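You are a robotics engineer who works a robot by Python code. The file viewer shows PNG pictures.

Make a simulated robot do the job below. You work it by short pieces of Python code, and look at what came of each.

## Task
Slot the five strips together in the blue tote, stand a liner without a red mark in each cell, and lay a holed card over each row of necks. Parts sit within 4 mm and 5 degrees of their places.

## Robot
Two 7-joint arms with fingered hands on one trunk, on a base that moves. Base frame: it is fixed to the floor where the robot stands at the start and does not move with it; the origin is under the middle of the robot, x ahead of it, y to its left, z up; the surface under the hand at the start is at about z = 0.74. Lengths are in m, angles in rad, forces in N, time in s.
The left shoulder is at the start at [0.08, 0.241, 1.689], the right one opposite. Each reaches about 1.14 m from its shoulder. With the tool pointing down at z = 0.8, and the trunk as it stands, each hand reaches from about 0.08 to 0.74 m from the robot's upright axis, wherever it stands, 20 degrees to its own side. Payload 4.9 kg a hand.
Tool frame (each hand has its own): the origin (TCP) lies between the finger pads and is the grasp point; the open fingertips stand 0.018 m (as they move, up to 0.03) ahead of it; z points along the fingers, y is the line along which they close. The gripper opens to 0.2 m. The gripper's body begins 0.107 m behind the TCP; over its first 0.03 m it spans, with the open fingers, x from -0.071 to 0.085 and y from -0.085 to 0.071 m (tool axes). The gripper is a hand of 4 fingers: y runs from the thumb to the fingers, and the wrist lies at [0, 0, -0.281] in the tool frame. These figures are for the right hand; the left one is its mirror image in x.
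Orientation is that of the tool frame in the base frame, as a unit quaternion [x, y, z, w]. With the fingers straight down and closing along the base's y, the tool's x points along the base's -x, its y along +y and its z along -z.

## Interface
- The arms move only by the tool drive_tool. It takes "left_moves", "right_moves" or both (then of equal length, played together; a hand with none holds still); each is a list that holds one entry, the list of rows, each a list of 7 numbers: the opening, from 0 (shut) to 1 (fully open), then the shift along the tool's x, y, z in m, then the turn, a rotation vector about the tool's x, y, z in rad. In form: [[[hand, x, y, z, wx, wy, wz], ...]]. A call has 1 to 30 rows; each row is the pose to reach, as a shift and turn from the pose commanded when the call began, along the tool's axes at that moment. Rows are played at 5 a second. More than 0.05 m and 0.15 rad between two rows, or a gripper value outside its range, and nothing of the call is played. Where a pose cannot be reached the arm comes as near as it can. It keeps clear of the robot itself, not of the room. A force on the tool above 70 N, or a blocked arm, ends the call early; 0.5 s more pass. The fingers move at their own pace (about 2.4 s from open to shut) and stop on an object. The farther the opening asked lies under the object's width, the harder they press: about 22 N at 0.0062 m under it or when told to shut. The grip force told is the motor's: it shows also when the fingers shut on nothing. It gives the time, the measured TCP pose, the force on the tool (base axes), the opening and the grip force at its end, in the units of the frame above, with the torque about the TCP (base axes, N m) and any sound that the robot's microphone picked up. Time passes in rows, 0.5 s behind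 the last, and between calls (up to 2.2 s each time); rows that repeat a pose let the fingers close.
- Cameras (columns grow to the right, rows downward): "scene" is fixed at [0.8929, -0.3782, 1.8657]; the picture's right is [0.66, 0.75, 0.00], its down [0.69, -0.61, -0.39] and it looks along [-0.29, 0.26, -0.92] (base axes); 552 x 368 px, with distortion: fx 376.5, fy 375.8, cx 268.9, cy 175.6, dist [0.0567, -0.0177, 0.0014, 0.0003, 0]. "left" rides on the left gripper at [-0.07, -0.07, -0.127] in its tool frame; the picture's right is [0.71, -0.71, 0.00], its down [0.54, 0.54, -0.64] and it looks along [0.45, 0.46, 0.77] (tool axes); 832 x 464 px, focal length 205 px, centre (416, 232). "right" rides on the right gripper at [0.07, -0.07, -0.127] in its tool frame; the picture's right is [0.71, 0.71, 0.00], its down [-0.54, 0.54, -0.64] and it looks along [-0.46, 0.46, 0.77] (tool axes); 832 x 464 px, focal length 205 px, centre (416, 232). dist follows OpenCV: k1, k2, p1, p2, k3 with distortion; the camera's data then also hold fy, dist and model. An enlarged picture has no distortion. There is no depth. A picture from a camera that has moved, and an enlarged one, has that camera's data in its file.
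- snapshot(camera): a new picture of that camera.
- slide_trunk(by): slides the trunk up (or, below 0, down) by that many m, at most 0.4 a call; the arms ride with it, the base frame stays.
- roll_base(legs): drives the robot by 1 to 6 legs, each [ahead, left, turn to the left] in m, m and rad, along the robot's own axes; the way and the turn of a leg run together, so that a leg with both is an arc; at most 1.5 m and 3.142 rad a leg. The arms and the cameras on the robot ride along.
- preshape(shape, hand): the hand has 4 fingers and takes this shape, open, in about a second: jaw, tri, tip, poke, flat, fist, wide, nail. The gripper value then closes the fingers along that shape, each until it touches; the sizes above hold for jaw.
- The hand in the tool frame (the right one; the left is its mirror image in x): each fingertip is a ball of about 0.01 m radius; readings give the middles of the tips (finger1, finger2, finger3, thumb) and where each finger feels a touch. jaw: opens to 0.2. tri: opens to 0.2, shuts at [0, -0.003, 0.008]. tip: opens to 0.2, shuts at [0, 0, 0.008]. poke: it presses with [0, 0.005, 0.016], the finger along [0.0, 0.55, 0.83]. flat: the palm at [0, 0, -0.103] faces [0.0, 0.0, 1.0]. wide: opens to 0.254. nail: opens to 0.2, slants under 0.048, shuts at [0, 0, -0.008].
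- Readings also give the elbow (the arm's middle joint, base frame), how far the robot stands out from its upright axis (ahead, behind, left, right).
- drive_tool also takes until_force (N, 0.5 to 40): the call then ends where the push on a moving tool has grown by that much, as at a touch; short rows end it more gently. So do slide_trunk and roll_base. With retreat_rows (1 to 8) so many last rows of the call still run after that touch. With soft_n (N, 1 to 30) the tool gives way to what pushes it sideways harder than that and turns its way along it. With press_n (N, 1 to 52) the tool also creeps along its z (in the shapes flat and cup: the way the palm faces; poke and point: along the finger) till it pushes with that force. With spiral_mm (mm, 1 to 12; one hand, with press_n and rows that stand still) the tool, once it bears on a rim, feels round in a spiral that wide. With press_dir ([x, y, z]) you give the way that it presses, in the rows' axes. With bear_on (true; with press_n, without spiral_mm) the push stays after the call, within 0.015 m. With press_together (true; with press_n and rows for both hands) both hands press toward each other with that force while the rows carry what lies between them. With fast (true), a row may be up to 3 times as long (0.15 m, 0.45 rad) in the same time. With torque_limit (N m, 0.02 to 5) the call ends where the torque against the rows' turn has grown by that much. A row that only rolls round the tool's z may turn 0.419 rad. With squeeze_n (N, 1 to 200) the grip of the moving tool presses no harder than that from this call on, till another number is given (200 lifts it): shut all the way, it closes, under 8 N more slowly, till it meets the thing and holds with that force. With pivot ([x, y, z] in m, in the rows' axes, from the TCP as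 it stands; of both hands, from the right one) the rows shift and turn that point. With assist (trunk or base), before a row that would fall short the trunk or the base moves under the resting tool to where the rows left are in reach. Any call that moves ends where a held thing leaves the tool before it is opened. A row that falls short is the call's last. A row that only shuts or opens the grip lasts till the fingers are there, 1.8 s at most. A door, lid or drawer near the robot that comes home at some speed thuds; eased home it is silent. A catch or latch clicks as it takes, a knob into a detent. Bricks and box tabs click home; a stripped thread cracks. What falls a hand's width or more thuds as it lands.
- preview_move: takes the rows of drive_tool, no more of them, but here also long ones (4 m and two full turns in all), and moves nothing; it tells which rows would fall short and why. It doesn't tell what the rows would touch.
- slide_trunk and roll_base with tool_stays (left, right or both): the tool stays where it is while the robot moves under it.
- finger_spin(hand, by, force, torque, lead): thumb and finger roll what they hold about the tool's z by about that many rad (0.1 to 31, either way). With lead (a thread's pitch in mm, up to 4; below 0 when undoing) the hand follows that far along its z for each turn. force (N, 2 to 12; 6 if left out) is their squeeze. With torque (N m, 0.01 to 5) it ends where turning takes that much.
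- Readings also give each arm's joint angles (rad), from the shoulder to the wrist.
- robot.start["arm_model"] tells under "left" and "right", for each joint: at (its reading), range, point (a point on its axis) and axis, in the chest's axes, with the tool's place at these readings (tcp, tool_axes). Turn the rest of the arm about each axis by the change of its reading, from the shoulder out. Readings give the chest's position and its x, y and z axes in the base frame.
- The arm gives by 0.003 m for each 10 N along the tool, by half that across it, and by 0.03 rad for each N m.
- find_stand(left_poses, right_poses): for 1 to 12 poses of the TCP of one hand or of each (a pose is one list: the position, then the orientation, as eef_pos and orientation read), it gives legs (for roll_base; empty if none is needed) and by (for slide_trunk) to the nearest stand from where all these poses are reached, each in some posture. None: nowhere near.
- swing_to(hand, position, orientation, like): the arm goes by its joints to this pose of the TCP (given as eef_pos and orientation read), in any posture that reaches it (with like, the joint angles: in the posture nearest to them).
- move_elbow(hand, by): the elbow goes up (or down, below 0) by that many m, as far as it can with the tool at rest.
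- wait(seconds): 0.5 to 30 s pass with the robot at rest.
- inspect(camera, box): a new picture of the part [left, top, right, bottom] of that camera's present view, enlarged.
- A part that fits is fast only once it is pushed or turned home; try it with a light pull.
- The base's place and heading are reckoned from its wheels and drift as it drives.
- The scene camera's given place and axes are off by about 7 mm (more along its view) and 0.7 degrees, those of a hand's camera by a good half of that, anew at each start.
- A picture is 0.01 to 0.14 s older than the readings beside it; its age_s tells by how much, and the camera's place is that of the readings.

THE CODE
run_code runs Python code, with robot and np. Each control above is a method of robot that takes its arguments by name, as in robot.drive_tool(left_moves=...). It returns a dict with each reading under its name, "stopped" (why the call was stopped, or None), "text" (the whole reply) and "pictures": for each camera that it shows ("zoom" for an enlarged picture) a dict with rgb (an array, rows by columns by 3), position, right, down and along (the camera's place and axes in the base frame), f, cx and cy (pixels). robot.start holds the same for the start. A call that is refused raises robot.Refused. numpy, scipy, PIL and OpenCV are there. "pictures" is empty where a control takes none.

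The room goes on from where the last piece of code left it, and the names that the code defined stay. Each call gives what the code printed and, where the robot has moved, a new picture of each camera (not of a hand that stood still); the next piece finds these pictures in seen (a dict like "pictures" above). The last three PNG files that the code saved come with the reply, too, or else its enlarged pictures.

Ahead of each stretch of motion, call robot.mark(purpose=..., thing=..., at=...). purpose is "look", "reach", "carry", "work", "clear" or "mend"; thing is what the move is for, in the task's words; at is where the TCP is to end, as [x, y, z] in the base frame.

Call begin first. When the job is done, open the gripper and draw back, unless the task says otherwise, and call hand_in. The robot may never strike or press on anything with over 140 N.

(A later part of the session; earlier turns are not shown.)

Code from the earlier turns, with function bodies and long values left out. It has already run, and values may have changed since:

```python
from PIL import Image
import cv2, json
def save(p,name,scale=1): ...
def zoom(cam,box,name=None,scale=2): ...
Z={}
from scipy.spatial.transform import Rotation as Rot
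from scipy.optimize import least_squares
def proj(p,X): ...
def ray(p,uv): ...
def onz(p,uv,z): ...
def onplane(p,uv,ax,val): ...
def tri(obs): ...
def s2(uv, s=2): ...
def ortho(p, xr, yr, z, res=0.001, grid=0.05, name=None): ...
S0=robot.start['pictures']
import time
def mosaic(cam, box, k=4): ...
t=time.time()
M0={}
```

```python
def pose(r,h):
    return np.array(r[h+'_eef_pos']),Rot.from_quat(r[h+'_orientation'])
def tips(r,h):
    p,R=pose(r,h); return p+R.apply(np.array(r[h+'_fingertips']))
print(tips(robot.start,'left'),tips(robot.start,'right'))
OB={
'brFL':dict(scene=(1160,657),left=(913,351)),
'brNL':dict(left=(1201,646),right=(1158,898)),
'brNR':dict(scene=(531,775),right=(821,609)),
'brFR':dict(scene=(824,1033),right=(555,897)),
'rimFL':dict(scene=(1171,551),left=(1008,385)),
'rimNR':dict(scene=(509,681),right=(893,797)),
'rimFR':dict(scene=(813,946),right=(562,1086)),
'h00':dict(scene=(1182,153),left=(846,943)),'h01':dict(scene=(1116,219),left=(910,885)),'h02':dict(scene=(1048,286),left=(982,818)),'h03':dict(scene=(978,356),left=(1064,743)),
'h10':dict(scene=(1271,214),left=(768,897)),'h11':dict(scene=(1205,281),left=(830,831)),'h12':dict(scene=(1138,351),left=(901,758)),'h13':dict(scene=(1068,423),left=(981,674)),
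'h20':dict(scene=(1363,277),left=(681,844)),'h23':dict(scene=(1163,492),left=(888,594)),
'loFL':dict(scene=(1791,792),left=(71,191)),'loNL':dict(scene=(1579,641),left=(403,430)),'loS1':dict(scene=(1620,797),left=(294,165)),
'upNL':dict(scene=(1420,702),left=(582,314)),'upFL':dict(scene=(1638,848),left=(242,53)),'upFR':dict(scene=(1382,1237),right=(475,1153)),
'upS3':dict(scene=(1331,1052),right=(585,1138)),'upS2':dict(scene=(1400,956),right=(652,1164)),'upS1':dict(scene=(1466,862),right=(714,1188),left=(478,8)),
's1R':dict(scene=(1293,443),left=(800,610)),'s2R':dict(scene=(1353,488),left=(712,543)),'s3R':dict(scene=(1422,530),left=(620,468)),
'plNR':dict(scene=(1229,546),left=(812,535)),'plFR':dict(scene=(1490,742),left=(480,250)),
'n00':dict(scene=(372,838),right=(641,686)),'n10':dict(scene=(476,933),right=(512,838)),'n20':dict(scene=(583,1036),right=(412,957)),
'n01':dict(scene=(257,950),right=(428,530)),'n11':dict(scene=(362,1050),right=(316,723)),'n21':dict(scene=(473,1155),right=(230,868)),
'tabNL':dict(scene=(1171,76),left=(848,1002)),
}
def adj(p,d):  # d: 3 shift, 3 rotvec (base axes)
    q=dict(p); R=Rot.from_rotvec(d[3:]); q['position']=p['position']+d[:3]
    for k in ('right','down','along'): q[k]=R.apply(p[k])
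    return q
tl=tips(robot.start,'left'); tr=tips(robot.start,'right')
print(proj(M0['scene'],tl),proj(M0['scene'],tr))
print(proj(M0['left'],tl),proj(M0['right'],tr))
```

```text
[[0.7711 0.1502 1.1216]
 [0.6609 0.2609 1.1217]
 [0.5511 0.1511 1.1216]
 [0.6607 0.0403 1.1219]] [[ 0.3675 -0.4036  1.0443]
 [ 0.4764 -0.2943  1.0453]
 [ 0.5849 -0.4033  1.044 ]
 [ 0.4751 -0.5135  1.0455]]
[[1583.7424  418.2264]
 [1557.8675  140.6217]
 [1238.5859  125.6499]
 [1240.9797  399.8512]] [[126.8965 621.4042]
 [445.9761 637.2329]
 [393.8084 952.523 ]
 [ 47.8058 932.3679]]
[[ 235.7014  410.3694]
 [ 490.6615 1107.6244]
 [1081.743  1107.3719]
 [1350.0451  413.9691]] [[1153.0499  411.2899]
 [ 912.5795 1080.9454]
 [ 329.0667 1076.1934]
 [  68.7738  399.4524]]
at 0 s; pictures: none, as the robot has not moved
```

```python
def crop(p,c,w=100,s=4,marks=None):
    x0,y0=int(c[0]-w/2),int(c[1]-w/2)
    im=Image.fromarray(p['rgb']).crop((x0,y0,x0+w,y0+w)).resize((w*s,w*s),Image.BICUBIC)
    a=np.array(im)
    for g in range((x0//20+1)*20,x0+w,20):
        u=int((g-x0+0.5)*s); cv2.line(a,(u,0),(u,6),(255,255,0),1); cv2.putText(a,str(g),(u-14,18),0,0.4,(255,255,0),1)
    for g in range((y0//20+1)*20,y0+w,20):
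        u=int((g-y0+0.5)*s); cv2.line(a,(0,u),(6,u),(255,255,0),1); cv2.putText(a,str(g),(8,u+4),0,0.4,(255,255,0),1)
    for m in (marks if marks is not None else []):
        q=(int((m[0]-x0+0.5)*s),int((m[1]-y0+0.5)*s))
        cv2.drawMarker(a,q,(255,0,0),cv2.MARKER_CROSS,10,1)
        if len(m)>2: cv2.circle(a,q,int(m[2]*s),(255,0,0),1)
    return a
def sheet(ims,n,name):
    while len(ims)%n: ims.append(np.zeros_like(ims[0]))
    Image.fromarray(np.vstack([np.hstack(ims[i:i+n]) for i in range(0,len(ims),n)])).save(name)
P=M0['scene']
T=np.vstack([tl[[0,2,3]],tr[[1,2,3]]])
uv=proj(P,T); rad=0.01*P['f']/((T-P['position'])@P['along'])
sheet([crop(P,u,140,3,[(u[0],u[1],r)]) for u,r in zip(uv,rad)],3,'a.png')
```

```text
at 0 s; pictures: a.png
```

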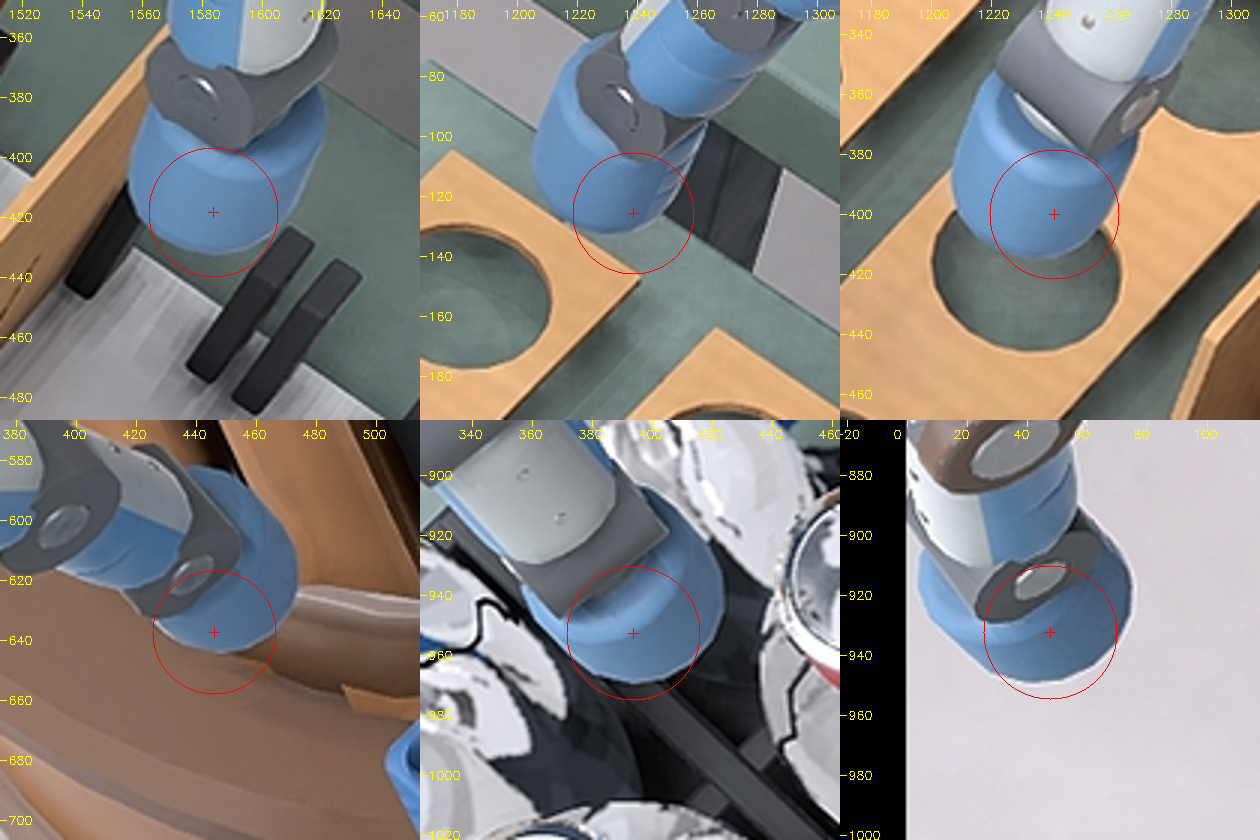

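```python
names=list(OB); cams=['scene','left','right']
X0=np.array([tri([(M0[c],uv) for c,uv in OB[n].items()])[0] for n in names])
tipuv=np.array([(1584,407),(1231,110),(1238,390),(446,620),(392,943),(41,924)],float)
def res(v):
    C={c:adj(M0[c],v[6*i:6*i+6]) for i,c in enumerate(cams)}
    X=v[18:].reshape(-1,3); r=[]
    for n,x in zip(names,X):
        for c,uv in OB[n].items(): r+=list((proj(C[c],x)[0]-uv)/1.5)
    r+=list(v[0:3]/0.005)+list(v[3:6]/0.008)+list(v[6:9]/0.003)+list(v[9:12]/0.006)+list(v[12:15]/0.003)+list(v[15:18]/0.006)
    r+=list(((proj(C['scene'],T)-tipuv)/6).ravel())
    for g in ('br','rim','h','n','s'):
        z=np.array([x[2] for n,x in zip(names,X) if n.startswith(g)]); r+=list((z-z.mean())/0.0007)
    return np.array(r)
sol=least_squares(res,np.r_[np.zeros(18),X0.ravel()],loss='soft_l1')
print(sol.x[:18].reshape(3,6), np.sqrt(np.mean(sol.fun**2)))
XW=dict(zip(names,sol.x[18:].reshape(-1,3)))
C0={c:adj(M0[c],sol.x[6*i:6*i+6]) for i,c in enumerate(cams)}
for n in names: print(n,XW[n],[np.round(proj(C0[c],XW[n])[0]-uv,1) for c,uv in OB[n].items()])
```

```text
[[-0.0003 -0.0007 -0.0002 -0.0025 -0.0057 -0.0002]
 [-0.001   0.0011  0.0012 -0.0031  0.0014 -0.0029]
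 [ 0.0035  0.0027 -0.0026 -0.0064  0.0096 -0.0039]] 0.42867966585341205
brFL [0.6512 0.0673 0.7517] [array([-0.1, -0.4]), array([-0.1, -0.2])]
brNL [0.4054 0.0369 0.7518] [array([-0.2,  0.2]), array([-0.2, -0.3])]
brNR [ 0.447  -0.2849  0.7516] [array([-0.4,  0.7]), array([0.6, 0.4])]
brFR [ 0.6916 -0.2533  0.7517] [array([-0.1, -0. ]), array([-0. ,  0.1])]
rimFL [0.6432 0.055  0.9079] [array([-0.2,  0.7]), array([-0.1,  0.3])]
rimNR [ 0.4576 -0.2736  0.9077] [array([-0.5,  0.4]), array([0.3, 0.4])]
rimFR [ 0.6814 -0.2451  0.9079] [array([ 0.3, -0.9]), array([-0.9, -0.4])]
h00 [0.3769 0.3629 0.7459] [array([-0.1,  0.1]), array([-0.1,  0.1])]
h01 [0.3863 0.2868 0.7459] [array([-0. , -0.4]), array([-0.1, -0.5])]
h02 [0.3957 0.2108 0.7459] [array([-0. ,  0.4]), array([0. , 0.4])]
h03 [0.4052 0.1349 0.746 ] [array([-0.1,  0.3]), array([-0.1,  0.2])]
h10 [0.4569 0.3732 0.7459] [array([ 0. , -0.6]), array([ 0. , -0.7])]
h11 [0.4664 0.2968 0.7459] [array([0.4, 0.4]), array([0.5, 0.4])]
h12 [0.4758 0.2209 0.7459] [array([0. , 0.1]), array([0. , 0.1])]
h13 [0.4853 0.1453 0.7459] [array([0.6, 0.1]), array([0.6, 0.2])]
h20 [0.5379 0.383  0.7459] [array([ 0.4, -0.2]), array([ 0.4, -0.2])]
h23 [0.5665 0.1554 0.746 ] [array([0. , 1.2]), array([0.1, 0.8])]
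loFL [0.9804 0.3089 0.7333] [array([ 0.1, -0.1]), array([ 0.1, -0. ])]
loNL [0.8214 0.2904 0.7288] [array([-1.3,  0.2]), array([-1. ,  0.3])]
loS1 [0.9103 0.2263 0.7306] [array([-0.1,  0. ]), array([-0.1,  0. ])]
upNL [0.781  0.1766 0.7347] [array([-2.2, -0.2]), array([-1.3, -0. ])]
upFL [0.9396 0.2054 0.7369] [array([ 0.2, -0. ]), array([ 0.1, -0. ])]
upFR [ 0.9932 -0.0871  0.7333] [array([-0.,  0.]), array([0., 0.])]
upS3 [ 0.8997 -0.0315  0.7355] [array([-0. ,  0.2]), array([0.2, 0.1])]
upS2 [0.8872 0.0437 0.7346] [array([ 0.1, -0.3]), array([-0.5, -0.2])]
upS1 [0.8748 0.1212 0.7324] [array([ 2.3, -0.4]), array([ 0.3, -0.6]), array([ 0.8, -0.4])]
s1R [0.636  0.1662 0.8932] [array([-0.5, -0.8]), array([-0.4, -0.5])]
s2R [0.6811 0.1723 0.893 ] [array([ 2.7, -1.1]), array([ 1.1, -0.6])]
s3R [0.7256 0.178  0.8934] [array([-2.9,  1.7]), array([-1.1,  0.7])]
plNR [0.6208 0.1665 0.7329] [array([0.3, 0.3]), array([0.3, 0.2])]
plFR [0.8308 0.1906 0.735 ] [array([0.4, 0. ]), array([ 0.3, -0. ])]
n00 [ 0.4885 -0.3822  0.9244] [array([ 0.2, -0.1]), array([-0.1, -0.2])]
n10 [ 0.5658 -0.3726  0.9244] [array([-0.1,  0.7]), array([0.5, 0. ])]
n20 [ 0.6436 -0.3635  0.9244] [array([ 0.8, -1. ]), array([-0.9, -0.6])]
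n01 [ 0.4982 -0.4612  0.9242] [array([-0.2, -0.3]), array([-0.2,  0.1])]
n11 [ 0.5758 -0.451   0.9243] [array([-0. , -0.1]), array([-0.1,  0. ])]
n21 [ 0.654  -0.4409  0.9242] [array([-0.9,  0.6]), array([0.6, 0.6])]
tabNL [0.316  0.4148 0.7346] [array([ 0.2, -0.4]), array([ 0.2, -0.6])]
at 0 s; pictures: none, as the robot has not moved
```

```python
d=XW['brFL']-XW['brFR']; print(np.degrees(np.arctan2(-d[0],d[1])))
d=XW['rimFL']-XW['rimFR']; print(np.degrees(np.arctan2(-d[0],d[1])))
d=XW['brFL']-XW['brNL']; print(np.degrees(np.arctan2(d[1],d[0])))
d=XW['h00']-XW['h03']; print(np.degrees(np.arctan2(-d[0],d[1])))
TH=np.radians(7.2); O=np.array([0.5504,-0.1093,0]); RT=Rot.from_euler('z',TH)
def W(q): return O+RT.apply(np.asarray(q,float))
def Tt(x): return RT.inv().apply(np.asarray(x,float)-O)
for n in names: print(n,Tt(XW[n]))
def orthoT(p,ur,vr,z,res=0.0005,grid=0.05,name=None):
    xs=np.arange(ur[1],ur[0],-res); ys=np.arange(vr[1],vr[0],-res)
    Yg,Xg=np.meshgrid(ys,xs)
    Pw=W(np.stack([Xg.ravel(),Yg.ravel(),np.full(Xg.size,z)],-1))
    uv=proj(p,Pw).astype(np.float32)
    uv[((Pw-p['position'])@p['along'])<0.01]=-10
    im=cv2.remap(np.ascontiguousarray(p['rgb']),uv[:,0].reshape(Xg.shape),uv[:,1].reshape(Xg.shape),cv2.INTER_CUBIC)
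    if grid:
        ov=im.copy()
        for x in np.arange(np.ceil(ur[0]/grid)*grid,ur[1],grid):
            r=int(round((ur[1]-x)/res)); cv2.line(ov,(0,r),(im.shape[1],r),(255,255,0),1)
            for a in (im,ov): cv2.putText(a,'%.3f'%x,(2,r-2),0,0.4,(255,0,0),1)
        for y in np.arange(np.ceil(vr[0]/grid)*grid,vr[1],grid):
            c=int(round((vr[1]-y)/res)); cv2.line(ov,(c,0),(c,im.shape[0]),(255,255,0),1)
            for a in (im,ov): cv2.putText(a,'%.3f'%y,(c+2,12),0,0.4,(255,0,0),1)
        im=cv2.addWeighted(im,0.7,ov,0.3,0)
    if name: Image.fromarray(im).save(name)
    return im
orthoT(C0['scene'],(0.05,0.55),(-0.25,0.65),0.735,name='a.png')
wide=adj(S0['left'],sol.x[6:12]); 
p=mosaic('left',[0,0,420,464],2); save(p,'b.png',1.5)
p=mosaic('scene',[276,0,552,368],3); save(p,'c.png')
```

```text
7.180140587270318
7.258420977925524
7.05941922088767
7.060354245447925
brFL [0.1222 0.1626 0.7517]
brNL [-0.1256  0.1632  0.7518]
brNR [-0.1246 -0.1612  0.7516]
brFR [ 0.122  -0.1606  0.7517]
rimFL [0.1127 0.1514 0.9079]
rimNR [-0.1127 -0.1514  0.9077]
rimFR [ 0.113  -0.1511  0.9079]
h00 [-0.1129  0.4902  0.7459]
h01 [-0.1132  0.4135  0.7459]
h02 [-0.1133  0.3369  0.7459]
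h03 [-0.1135  0.2605  0.746 ]
h10 [-0.0323  0.4904  0.7459]
h11 [-0.0324  0.4134  0.7459]
h12 [-0.0326  0.337   0.7459]
h13 [-0.0327  0.2607  0.7459]
h20 [0.0493 0.49   0.7459]
h23 [0.0491 0.2605 0.746 ]
loFL [0.479  0.361  0.7333]
loNL [0.319  0.3626 0.7288]
loS1 [0.3991 0.2878 0.7306]
upNL [0.2646 0.2548 0.7347]
upFL [0.4256 0.2634 0.7369]
upFR [ 0.4421 -0.0335  0.7333]
upS3 [0.3563 0.0334 0.7355]
upS2 [0.3533 0.1096 0.7346]
upS1 [0.3507 0.188  0.7324]
s1R [0.1194 0.2626 0.8932]
s2R [0.165 0.263 0.893]
s3R [0.2098 0.2631 0.8934]
plNR [0.1044 0.2648 0.7329]
plFR [0.3158 0.2624 0.735 ]
n00 [-0.0956 -0.263   0.9244]
n10 [-0.0178 -0.2632  0.9244]
n20 [ 0.0606 -0.2639  0.9244]
n01 [-0.0959 -0.3426  0.9242]
n11 [-0.0177 -0.3421  0.9243]
n21 [ 0.0612 -0.342   0.9242]
tabNL [-0.1669  0.5493  0.7346]
at 0 s; pictures: a.png, b.png, c.png
```

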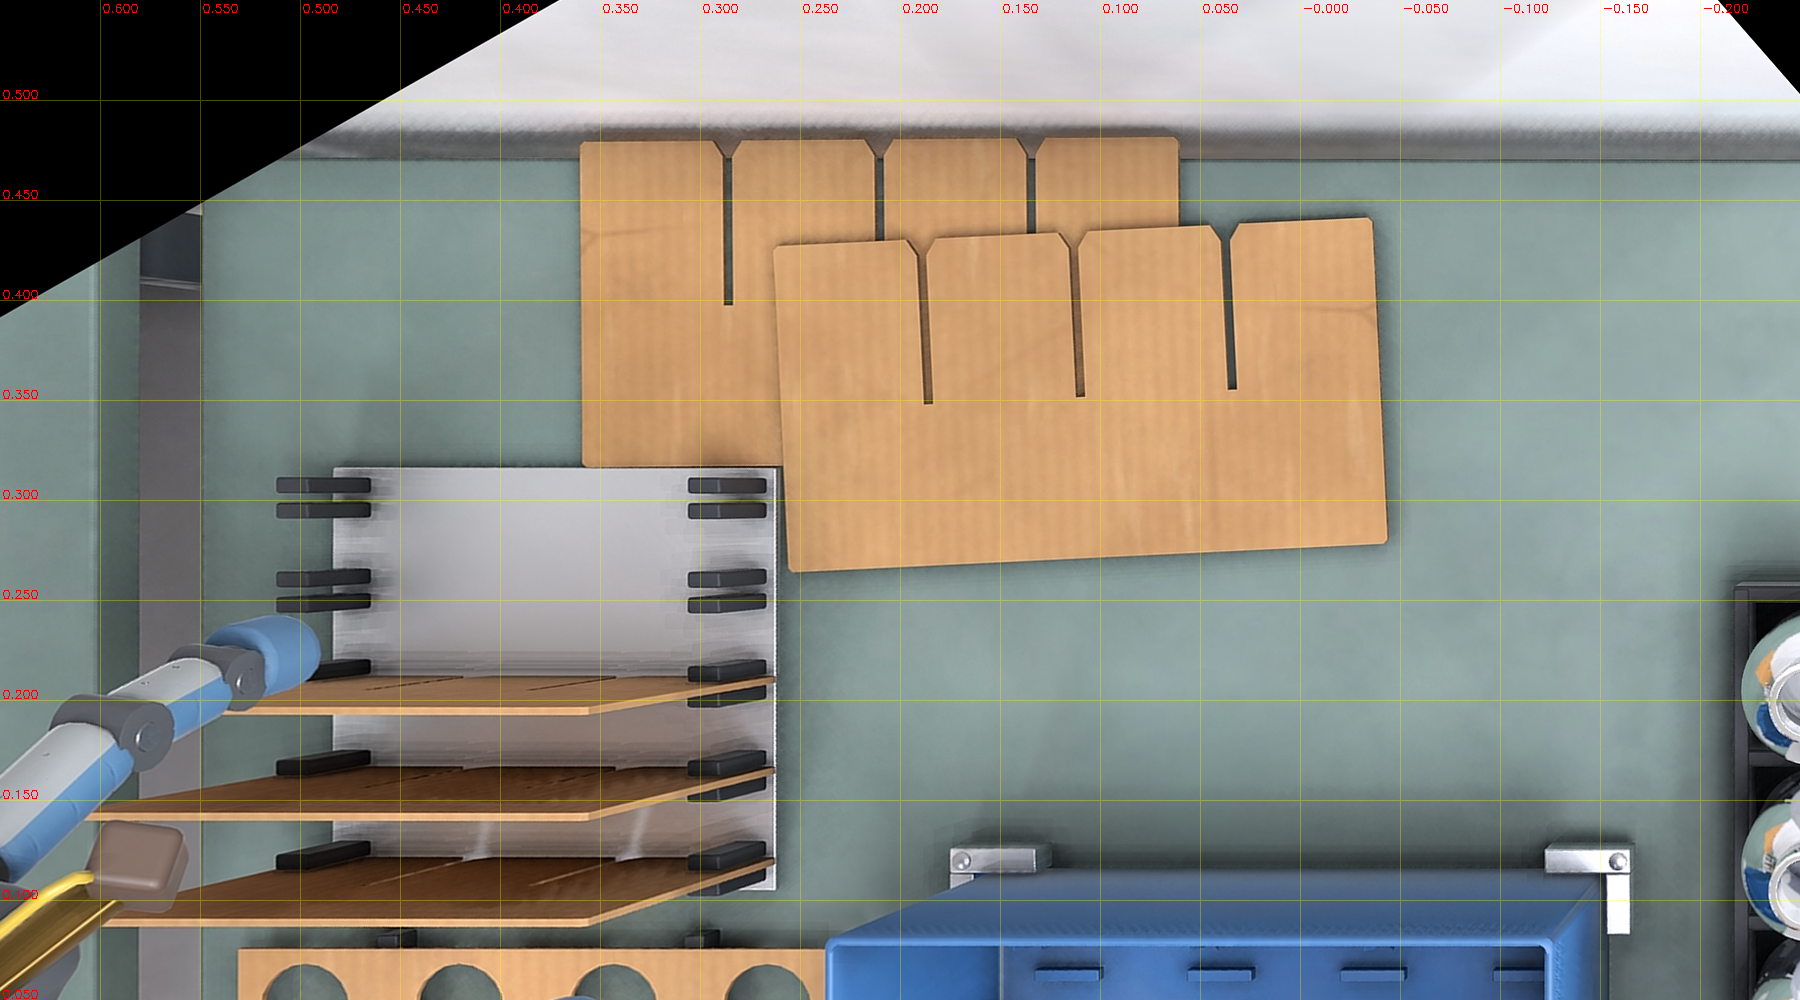

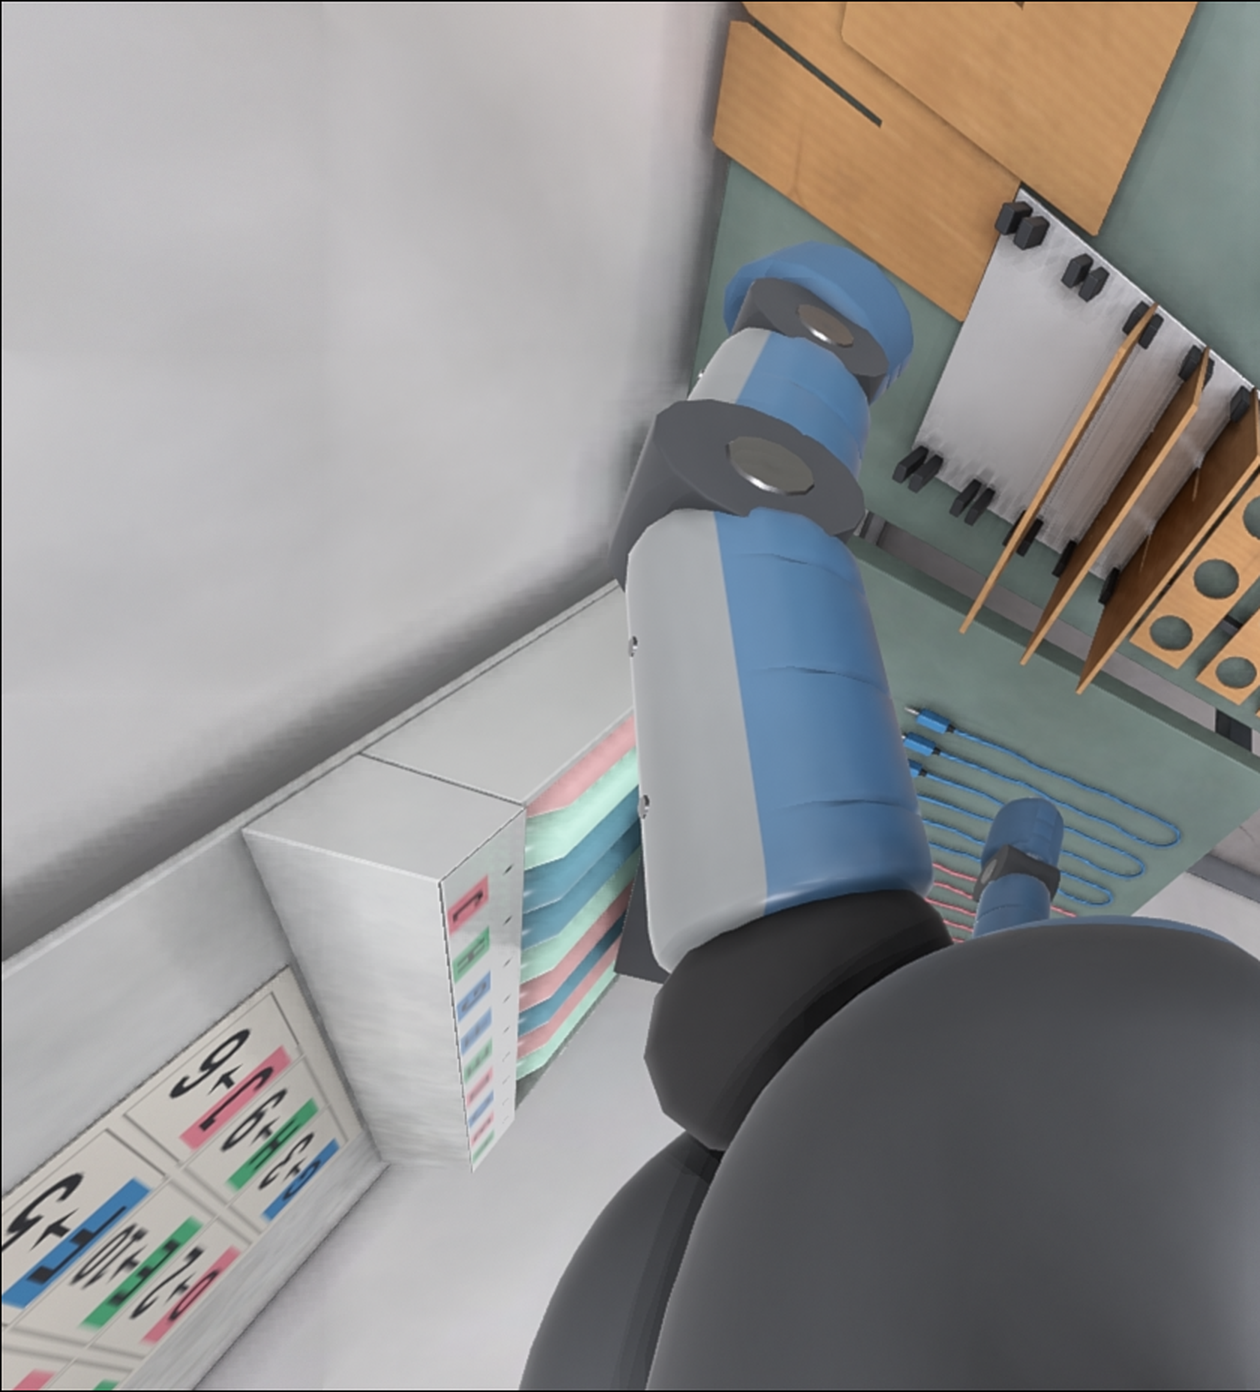

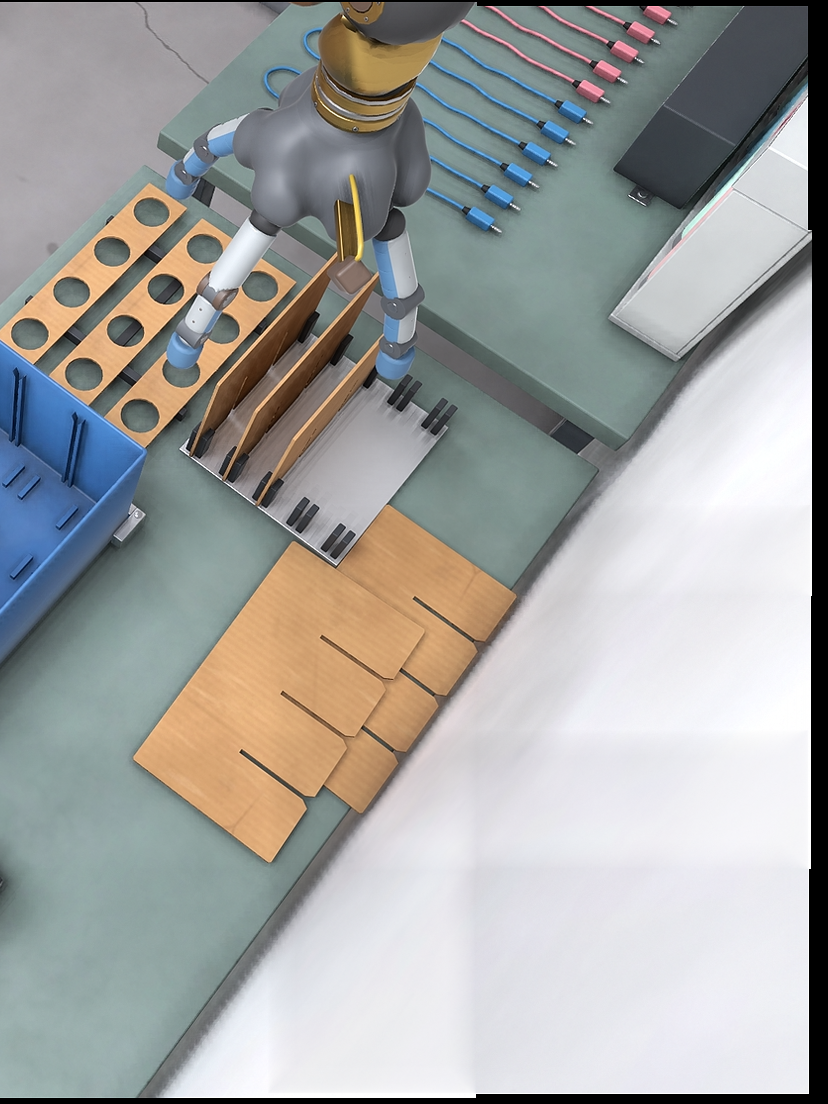

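```python
AM=robot.start['arm_model']
def fk_chest(h,q):
    m=AM[h]; R=np.eye(3); t=np.zeros(3); pts=[]; axs=[]
    for i in range(7):
        a=np.array(m['axis'][i]); a=a/np.linalg.norm(a); p=np.array(m['point'][i])
        pts.append(R@p+t); axs.append(R@a)
        Ri=Rot.from_rotvec(a*(q[i]-m['at'][i])).as_matrix()
        t=t+R@(p-Ri@p); R=R@Ri
    return R@np.array(m['tcp'])+t, R@np.array(m['tool_axes']).T, np.array(pts), np.array(axs)
def fk(h,q,cp,cR):
    p,R,pts,axs=fk_chest(h,q); return cp+cR@p, cR@R, cp+pts@cR.T
r=robot.start; cp0=np.array(r['chest position']); cR0=np.array(r['chest axes']).T
for h in ('left','right'):
    print(fk(h,r[h+'_joint angles'],cp0,cR0)[:2], r[h+'_eef_pos'])
    P_=np.array(AM[h]['point']); print(np.linalg.norm(np.diff(P_,axis=0),axis=1))
def ik(h,p,R,cp,cR,q0,w=0.002):
    rg=np.array(AM[h]['range']); q0=np.clip(q0,rg[:,0]+1e-3,rg[:,1]-1e-3)
    def f(q):
        a,B,_=fk(h,q,cp,cR); return np.r_[a-p,0.3*Rot.from_matrix(B@R.as_matrix().T).as_rotvec(),w*(q-q0)]
    s=least_squares(f,q0,bounds=(rg[:,0]+1e-4,rg[:,1]-1e-4)); e=f(s.x)
    return s.x,np.linalg.norm(e[:3]),np.linalg.norm(e[3:6])/0.3
RD=Rot.from_quat([0,1,0,0])
def ori(yaw=0,lean_u=0,lean_v=0):
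    # yaw (deg) from 'closing along v'; lean_u>0: wrist leans to +u (wall); lean_v>0: wrist leans to +v
    return RT*Rot.from_rotvec(np.radians([-lean_v,lean_u,0]))*Rot.from_euler('z',yaw,degrees=True)*RD
print(Tt(cp0))
for fw in (0,0.06,0.12):
  for dz in (-0.2,-0.35,-0.5):
    cp=cp0+RT.apply([fw,0,dz]); out=[]
    for h in ('left','right'):
        for (u,v,l) in ((0.29,0.05,0),(0.29,0.05,20),(0.38,0.2,-15)):
            q,e1,e2=ik(h,W([u,v,0.74]),ori(90 if h=='right' else -90,l),cp,cR0,np.array(r[h+'_joint angles']))
            out.append('%.3f/%.2f(q4 %.2f q6 %.2f)'%(e1,e2,q[3],q[5]))
    print(fw,dz,out)
```

```text
(array([0.658 , 0.1515, 1.1312]), array([[-1.    , -0.0006,  0.0018],
       [-0.0006,  1.    , -0.0005],
       [-0.0018, -0.0005, -1.    ]])) [0.6608, 0.1508, 1.1298]
[0.1103 0.1342 0.3157 0.1384 0.2807 0.07  ]
(array([ 0.4728, -0.4026,  1.0538]), array([[-1.    , -0.0008,  0.0022],
       [-0.0008,  1.    , -0.0006],
       [-0.0022, -0.0006, -1.    ]])) [0.4758, -0.4033, 1.0523]
[0.1103 0.1342 0.3157 0.1384 0.2807 0.07  ]
[-0.5257  0.1751  1.6891]
0 -0.2 ['0.038/0.09(q4 0.19 q6 -1.03)', '0.082/0.23(q4 0.19 q6 -1.24)', '0.023/0.05(q4 0.19 q6 -0.80)', '0.030/0.07(q4 0.19 q6 -1.04)', '0.078/0.22(q4 0.19 q6 -1.27)', '0.073/0.14(q4 0.19 q6 -0.74)']
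0 -0.35 ['0.000/0.00(q4 0.45 q6 -1.42)', '0.043/0.13(q4 0.19 q6 -1.49)', '0.000/0.00(q4 0.79 q6 -1.32)', '0.000/0.00(q4 0.63 q6 -1.51)', '0.040/0.12(q4 0.19 q6 -1.52)', '0.021/0.05(q4 0.19 q6 -0.99)']
0 -0.5 ['0.000/0.00(q4 0.88 q6 -1.81)', '0.020/0.06(q4 0.19 q6 -1.72)', '0.000/0.00(q4 1.09 q6 -1.65)', '0.000/0.00(q4 0.97 q6 -1.86)', '0.017/0.05(q4 0.20 q6 -1.76)', '0.000/0.00(q4 0.51 q6 -1.38)']
0.06 -0.2 ['0.009/0.02(q4 0.20 q6 -1.08)', '0.054/0.16(q4 0.19 q6 -1.29)', '0.000/0.00(q4 0.58 q6 -1.03)', '0.000/0.00(q4 0.37 q6 -1.19)', '0.048/0.14(q4 0.19 q6 -1.33)', '0.036/0.07(q4 0.19 q6 -0.79)']
0.06 -0.35 ['0.000/0.00(q4 0.92 q6 -1.64)', '0.016/0.05(q4 0.20 q6 -1.55)', '0.000/0.00(q4 1.12 q6 -1.47)', '0.000/0.00(q4 1.03 q6 -1.68)', '0.010/0.03(q4 0.20 q6 -1.60)', '0.000/0.00(q4 0.62 q6 -1.25)']
0.06 -0.5 ['0.000/0.00(q4 1.18 q6 -1.95)', '0.000/0.00(q4 0.57 q6 -1.96)', '0.000/0.00(q4 1.36 q6 -1.78)', '0.000/0.00(q4 1.27 q6 -1.99)', '0.000/0.00(q4 0.69 q6 -2.01)', '0.000/0.00(q4 0.98 q6 -1.61)']
0.12 -0.2 ['0.000/0.00(q4 0.72 q6 -1.34)', '0.028/0.08(q4 0.19 q6 -1.34)', '0.000/0.00(q4 0.96 q6 -1.19)', '0.000/0.00(q4 0.89 q6 -1.41)', '0.020/0.06(q4 0.19 q6 -1.38)', '0.002/0.00(q4 0.22 q6 -0.86)']
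0.12 -0.35 ['0.000/0.00(q4 1.18 q6 -1.75)', '0.000/0.00(q4 0.63 q6 -1.79)', '0.000/0.00(q4 1.36 q6 -1.56)', '0.000/0.00(q4 1.30 q6 -1.79)', '0.000/0.00(q4 0.77 q6 -1.89)', '0.000/0.00(q4 1.01 q6 -1.43)']
0.12 -0.5 ['0.000/0.00(q4 1.40 q6 -2.01)', '0.000/0.00(q4 0.99 q6 -2.01)', '0.000/0.00(q4 1.57 q6 -1.87)', '0.000/0.00(q4 1.51 q6 -2.01)', '0.000/0.00(q4 1.08 q6 -2.01)', '0.000/0.00(q4 1.26 q6 -1.74)']
at 0 s; pictures: none, as the robot has not moved
```

```python
def planeU(p,u,vr,zr,res=0.002):
    vs=np.arange(vr[1],vr[0],-res); zs=np.arange(zr[1],zr[0],-res)
    Vg,Zg=np.meshgrid(vs,zs)
    Pw=W(np.stack([np.full(Vg.size,u),Vg.ravel(),Zg.ravel()],-1))
    uv=proj(p,Pw).astype(np.float32); uv[((Pw-p['position'])@p['along'])<0.01]=-10
    return cv2.remap(np.ascontiguousarray(p['rgb']),uv[:,0].reshape(Vg.shape),uv[:,1].reshape(Vg.shape),cv2.INTER_LINEAR)
A0={c:adj(S0[c],sol.x[6*i:6*i+6]) for i,c in enumerate(cams)}
ims=[]
for c in cams:
    im=planeU(A0[c],0.55,(-0.6,1.0),(0.3,1.3)).astype(np.float32).mean(-1)
    hp=cv2.GaussianBlur(im,(0,0),3)-cv2.GaussianBlur(im,(0,0),25)
    ims.append(np.clip(128+hp*25,0,255).astype(np.uint8))
Image.fromarray(np.vstack(ims)).save('a.png')
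p=zoom('scene',[420,120,512,181],'b.png',2)
p=zoom('scene',[320,290,412,351],'c.png',2)
```

```text
at 0 s; pictures: a.png, b.png, c.png
```

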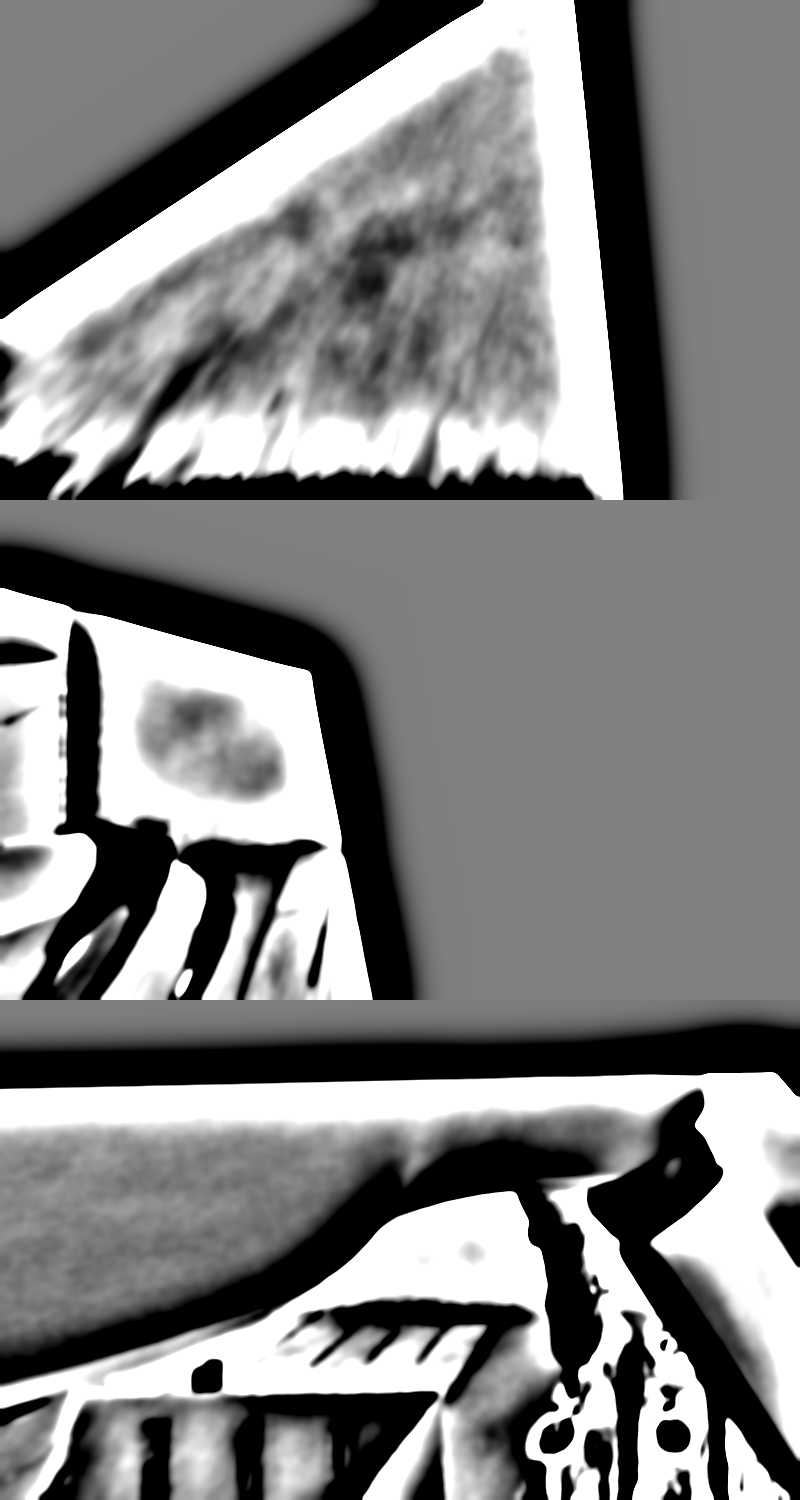

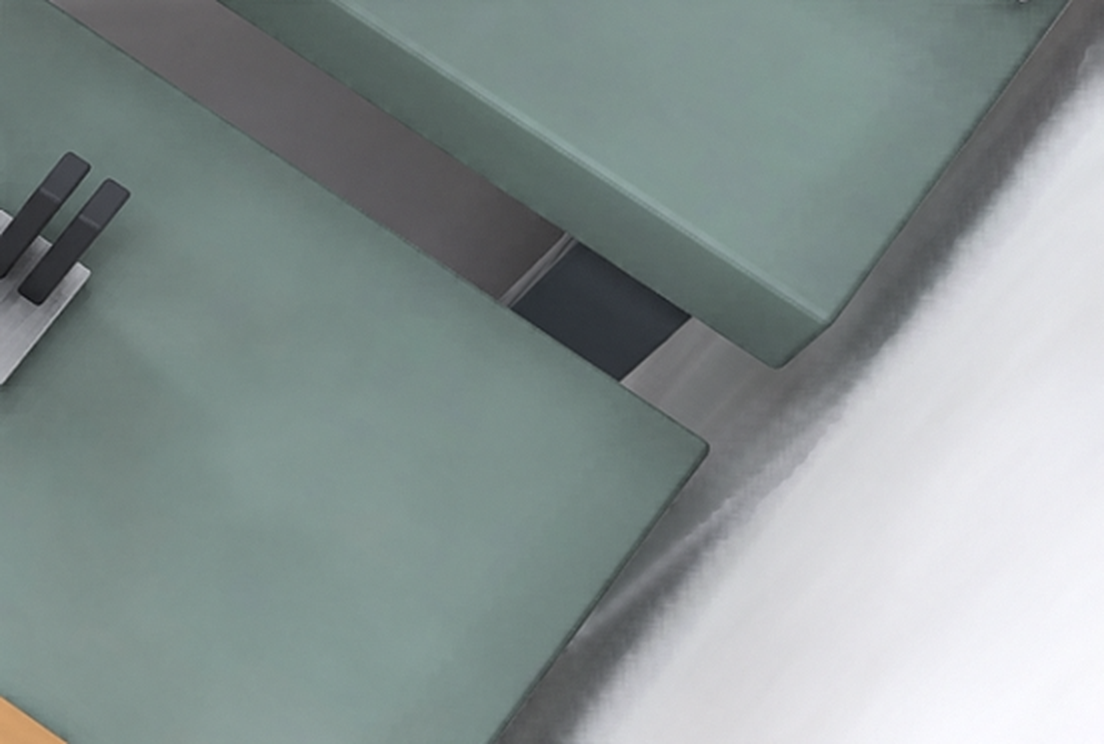

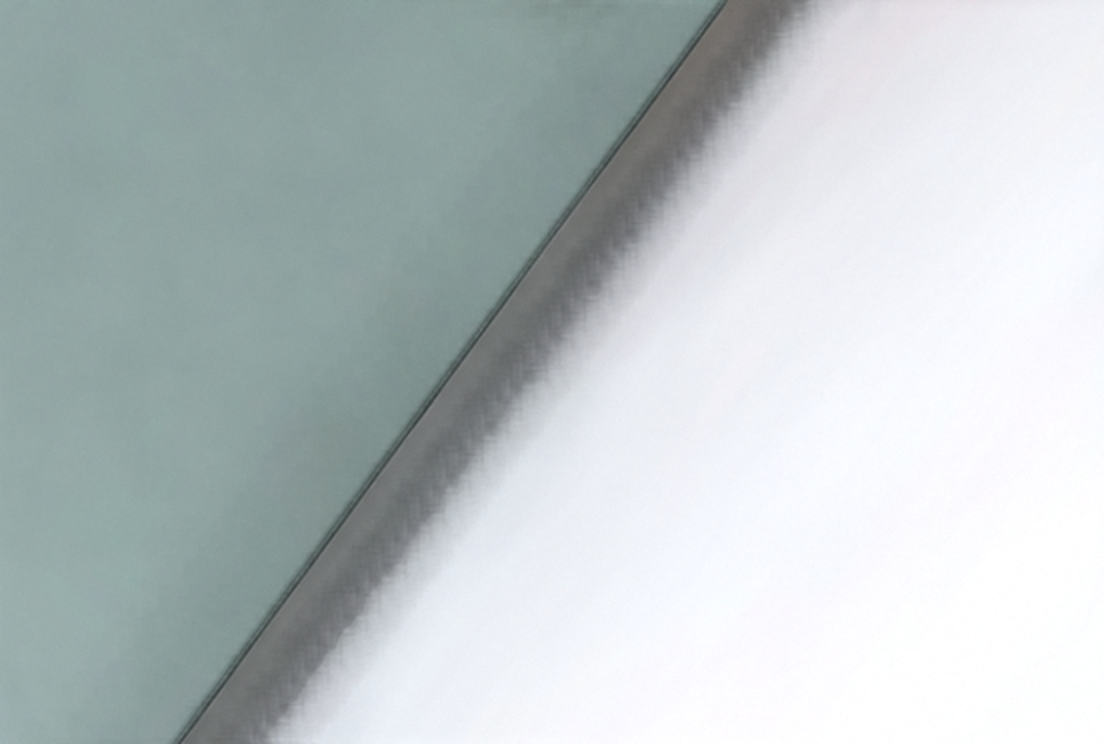

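```python
robot.mark(purpose='reach',thing='upper long strip',at=list(W([0.30,0.11,0.75])))
r=robot.preshape(shape='nail',hand='left')
print(r['text'])
LAST=r
```

```text
time: 0.9
left_eef_pos: [0.6613, 0.1507, 1.1301]
left_orientation: [0.001, 1.0, 0.001, 0.0]
left_ft_force: [0.4, -0.1, 0.5]
left_moment: [0.0, 0.01, 0.01]
left_width: 0.1998
left_grip_force: 0.0
left_shape: nail
left_fingertips: [[-0.1443, -0.0002, -0.0124], [0.0001, 0.1101, 0.0081], [0.1435, 0.0002, -0.0124], [-0.0001, -0.1105, 0.0079]]
left_joint angles: [-0.175, 0.344, 0.026, 1.646, -0.01, -1.99, 1.716]
left_elbow: [0.2695, 0.2082, 1.2817]
right_eef_pos: [0.4762, -0.4034, 1.0524]
right_orientation: [0.0, 1.0, 0.001, -0.001]
right_ft_force: [-0.1, 0.0, 0.0]
right_moment: [-0.02, -0.01, 0.0]
right_width: 0.1998
right_grip_force: 0.1
right_shape: jaw
right_fingertips: [[0.1083, -0.0003, 0.0082], [-0.0006, 0.109, 0.007], [-0.1091, 0.0, 0.0081], [0.0007, -0.1102, 0.0068]]
right_joint angles: [0.262, -0.049, 0.124, 1.948, 0.007, -1.899, -1.955]
right_elbow: [0.0973, -0.2519, 1.2379]
trunk travel left (down, up): [-0.707, 0.133]
robot x, y, heading: [0.0051, 0.003, -0.001]
stands out: [0.819, 0.3, 0.33, 0.524]
chest position: [0.0068, -0.0015, 1.6891]
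chest axes: [[1.0, 0.0, -0.0033], [0.0, 1.0, 0.0007], [0.0033, -0.0007, 1.0]]
at 1 s; pictures: scene
```

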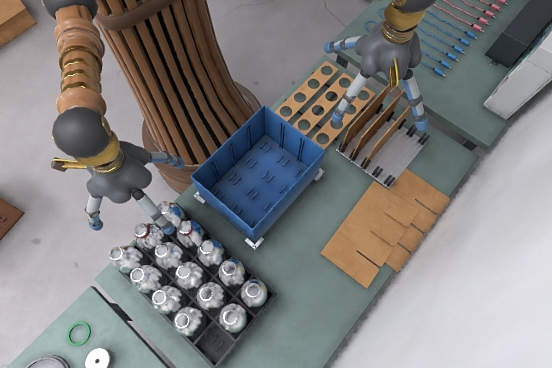

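```python
ZT=0.733
def chest(r): return np.array(r['chest position']),np.array(r['chest axes']).T
keyL=[('dragU',[0.31,0.07,ZT+0.022],(0,0)),('dragL',[0.36,0.22,ZT+0.022],(0,0)),('nail',[0.265,0.085,ZT+0.01],(8,0)),('up',[0.235,0.085,ZT+0.1],(8,0)),('park',[0.25,0.30,ZT+0.28],(0,0))]
keyR=[('grip',[0.235,-0.11,ZT+0.085],(5,0)),('grip2',[0.165,-0.11,ZT+0.14],(10,0)),('over',[0.038,-0.09,1.07],(0,0)),('over2',[-0.038,-0.09,1.07],(0,0)),('in',[-0.038,-0.09,0.885],(0,0)),('wait',[0.2,-0.2,1.0],(0,0))]
for dz in (-0.3,-0.36,-0.42):
    cp=cp0+[0,0,dz]; print('dz',dz)
    for h,keys,yaws in (('left',keyL,(90,-90)),('right',keyR,(45,135,-45,-135))):
      for yw in yaws:
        out=[]
        for n,p,l in keys:
            q0=np.array(LAST[h+'_joint angles']); q0[6]+= (-1 if h=='left' else 1)*0
            best=None
            for q7 in (-2,0,2):
                q0[6]=q7; s=ik(h,W(p),ori(yw,*l),cp,cR0,q0,w=0.0005)
                if best is None or s[1]+s[2]<best[1]+best[2]-1e-3: best=s
            q,e1,e2=best
            out.append('%s %.3f q4=%.2f q6=%.2f q7=%.2f ez=%.2f'%(n,e1+0.3*e2,q[3],q[5],q[6],fk(h,q,cp,cR0)[2][3][2]))
        print(' ',h,yw,' | '.join(out))
```

```text
dz -0.3
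  left 90 dragU 0.016 q4=0.19 q6=-1.23 q7=-2.69 ez=1.21 | dragL 0.015 q4=0.19 q6=-1.23 q7=-2.89 ez=1.21 | nail 0.011 q4=0.19 q6=-1.34 q7=-2.73 ez=1.20 | up 0.000 q4=0.87 q6=-1.80 q7=-2.66 ez=1.11 | park 0.000 q4=1.50 q6=-2.01 q7=-2.44 ez=1.15
  left -90 dragU 0.016 q4=0.19 q6=-1.23 q7=0.42 ez=1.21 | dragL 0.015 q4=0.19 q6=-1.23 q7=0.22 ez=1.21 | nail 0.011 q4=0.19 q6=-1.34 q7=0.39 ez=1.20 | up 0.000 q4=0.87 q6=-1.79 q7=0.30 ez=1.12 | park 0.000 q4=1.50 q6=-2.01 q7=-0.39 ez=1.15
  right 45 grip 0.000 q4=0.98 q6=-1.79 q7=-2.38 ez=1.08 | grip2 0.000 q4=1.29 q6=-2.01 q7=-2.08 ez=1.08 | over 0.000 q4=2.04 q6=-2.01 q7=-1.41 ez=1.19 | over2 0.000 q4=2.25 q6=-2.01 q7=-1.29 ez=1.19 | in 0.000 q4=2.11 q6=-1.81 q7=3.00 ez=1.09 | wait 0.000 q4=1.44 q6=-2.01 q7=-2.07 ez=1.13
  right 135 grip 0.000 q4=0.98 q6=-1.78 q7=2.17 ez=1.09 | grip2 0.000 q4=1.29 q6=-2.01 q7=1.98 ez=1.07 | over 0.000 q4=2.04 q6=-2.01 q7=-2.98 ez=1.19 | over2 0.000 q4=2.25 q6=-2.01 q7=-2.86 ez=1.19 | in 0.000 q4=2.11 q6=-1.71 q7=-3.00 ez=1.13 | wait 0.000 q4=1.44 q6=-2.01 q7=1.70 ez=1.13
  right -45 grip 0.000 q4=0.98 q6=-1.79 q7=-0.90 ez=1.08 | grip2 0.000 q4=1.29 q6=-2.01 q7=-0.51 ez=1.08 | over 0.000 q4=2.04 q6=-2.01 q7=-1.80 ez=1.19 | over2 0.053 q4=2.32 q6=-1.83 q7=-1.89 ez=1.21 | in 0.000 q4=2.11 q6=-1.95 q7=-1.57 ez=1.04 | wait 0.000 q4=1.44 q6=-2.01 q7=-0.50 ez=1.13
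  right -135 grip 0.000 q4=0.98 q6=-1.77 q7=0.58 ez=1.09 | grip2 0.000 q4=1.29 q6=-2.01 q7=0.40 ez=1.07 | over 0.000 q4=2.04 q6=-2.01 q7=-0.23 ez=1.19 | over2 0.053 q4=2.32 q6=-1.83 q7=-0.32 ez=1.21 | in 0.000 q4=2.11 q6=-1.81 q7=-0.15 ez=1.09 | wait 0.000 q4=1.44 q6=-2.01 q7=0.13 ez=1.13
dz -0.36
  left 90 dragU 0.000 q4=0.45 q6=-1.45 q7=-2.70 ez=1.12 | dragL 0.000 q4=0.48 q6=-1.47 q7=-2.89 ez=1.12 | nail 0.000 q4=0.54 q6=-1.61 q7=-2.71 ez=1.10 | up 0.000 q4=0.99 q6=-1.93 q7=-2.65 ez=1.05 | park 0.000 q4=1.52 q6=-2.01 q7=-2.34 ez=1.14
  left -90 dragU 0.000 q4=0.45 q6=-1.45 q7=0.38 ez=1.13 | dragL 0.000 q4=0.47 q6=-1.46 q7=0.18 ez=1.12 | nail 0.000 q4=0.54 q6=-1.60 q7=0.34 ez=1.10 | up 0.000 q4=0.99 q6=-1.91 q7=0.27 ez=1.06 | park 0.000 q4=1.52 q6=-2.01 q7=-0.49 ez=1.14
  right 45 grip 0.000 q4=1.09 q6=-1.92 q7=-2.37 ez=1.03 | grip2 0.000 q4=1.37 q6=-2.01 q7=-1.90 ez=1.06 | over 0.000 q4=2.04 q6=-2.01 q7=-1.35 ez=1.18 | over2 0.000 q4=2.25 q6=-2.01 q7=-1.22 ez=1.18 | in 0.000 q4=2.18 q6=-1.98 q7=3.00 ez=1.02 | wait 0.000 q4=1.46 q6=-2.01 q7=-1.95 ez=1.13
  right 135 grip 0.000 q4=1.10 q6=-1.90 q7=2.15 ez=1.04 | grip2 0.000 q4=1.37 q6=-2.01 q7=1.79 ez=1.06 | over 0.000 q4=2.04 q6=-2.01 q7=-2.92 ez=1.18 | over2 0.000 q4=2.26 q6=-2.01 q7=-2.79 ez=1.18 | in 0.000 q4=2.18 q6=-1.87 q7=-3.00 ez=1.06 | wait 0.000 q4=1.46 q6=-2.01 q7=1.58 ez=1.13
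  right -45 grip 0.000 q4=1.10 q6=-1.92 q7=-0.91 ez=1.03 | grip2 0.000 q4=1.37 q6=-2.01 q7=-1.35 ez=1.06 | over 0.000 q4=2.04 q6=-2.01 q7=-1.86 ez=1.18 | over2 0.000 q4=2.26 q6=-2.01 q7=-2.01 ez=1.18 | in 0.014 q4=2.20 q6=-1.97 q7=-1.69 ez=1.02 | wait 0.000 q4=1.46 q6=-2.01 q7=-1.56 ez=1.13
  right -135 grip 0.000 q4=1.10 q6=-1.89 q7=0.54 ez=1.04 | grip2 0.000 q4=1.37 q6=-2.01 q7=0.22 ez=1.06 | over 0.000 q4=2.04 q6=-2.01 q7=-0.29 ez=1.18 | over2 0.000 q4=2.26 q6=-2.01 q7=-0.44 ez=1.18 | in 0.014 q4=2.20 q6=-1.97 q7=-0.12 ez=1.02 | wait 0.000 q4=1.46 q6=-2.01 q7=0.01 ez=1.13
dz -0.42
  left 90 dragU 0.000 q4=0.68 q6=-1.64 q7=-2.68 ez=1.05 | dragL 0.000 q4=0.70 q6=-1.65 q7=-2.88 ez=1.04 | nail 0.000 q4=0.74 q6=-1.78 q7=-2.69 ez=1.03 | up 0.000 q4=1.07 q6=-2.01 q7=-2.49 ez=1.02 | park 0.000 q4=1.52 q6=-2.01 q7=-2.27 ez=1.13
  left -90 dragU 0.000 q4=0.68 q6=-1.63 q7=0.33 ez=1.05 | dragL 0.000 q4=0.70 q6=-1.64 q7=0.13 ez=1.05 | nail 0.000 q4=0.74 q6=-1.77 q7=0.31 ez=1.03 | up 0.000 q4=1.07 q6=-2.01 q7=0.20 ez=1.02 | park 0.000 q4=1.52 q6=-2.01 q7=-0.56 ez=1.13
  right 45 grip 0.000 q4=1.17 q6=-2.01 q7=-2.19 ez=0.99 | grip2 0.000 q4=1.42 q6=-2.01 q7=-1.79 ez=1.06 | over 0.000 q4=2.03 q6=-2.01 q7=-1.30 ez=1.18 | over2 0.000 q4=2.24 q6=-2.01 q7=-1.17 ez=1.18 | in 0.000 q4=2.22 q6=-2.01 q7=2.89 ez=1.01 | wait 0.000 q4=1.47 q6=-2.01 q7=-1.87 ez=1.12
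  right 135 grip 0.000 q4=1.18 q6=-2.01 q7=2.09 ez=0.99 | grip2 0.000 q4=1.42 q6=-2.01 q7=1.68 ez=1.05 | over 0.000 q4=2.03 q6=-2.01 q7=-2.87 ez=1.18 | over2 0.000 q4=2.24 q6=-2.01 q7=-2.74 ez=1.18 | in 0.000 q4=2.22 q6=-2.01 q7=-2.97 ez=1.01 | wait 0.000 q4=1.47 q6=-2.01 q7=1.50 ez=1.12
  right -45 grip 0.000 q4=1.18 q6=-2.01 q7=-0.62 ez=0.99 | grip2 0.000 q4=1.42 q6=-2.01 q7=-1.46 ez=1.05 | over 0.000 q4=2.03 q6=-2.01 q7=-1.91 ez=1.18 | over2 0.000 q4=2.24 q6=-2.01 q7=-2.06 ez=1.18 | in 0.035 q4=2.27 q6=-1.85 q7=-1.83 ez=1.04 | wait 0.000 q4=1.47 q6=-2.01 q7=-1.64 ez=1.12
  right -135 grip 0.000 q4=1.18 q6=-2.00 q7=0.51 ez=0.99 | grip2 0.000 q4=1.42 q6=-2.01 q7=0.11 ez=1.05 | over 0.000 q4=2.03 q6=-2.01 q7=-0.34 ez=1.18 | over2 0.000 q4=2.24 q6=-2.01 q7=-0.48 ez=1.18 | in 0.035 q4=2.27 q6=-1.85 q7=-0.26 ez=1.04 | wait 0.000 q4=1.47 q6=-2.01 q7=-0.07 ez=1.12
at 1 s; pictures: none, as the robot has not moved
```

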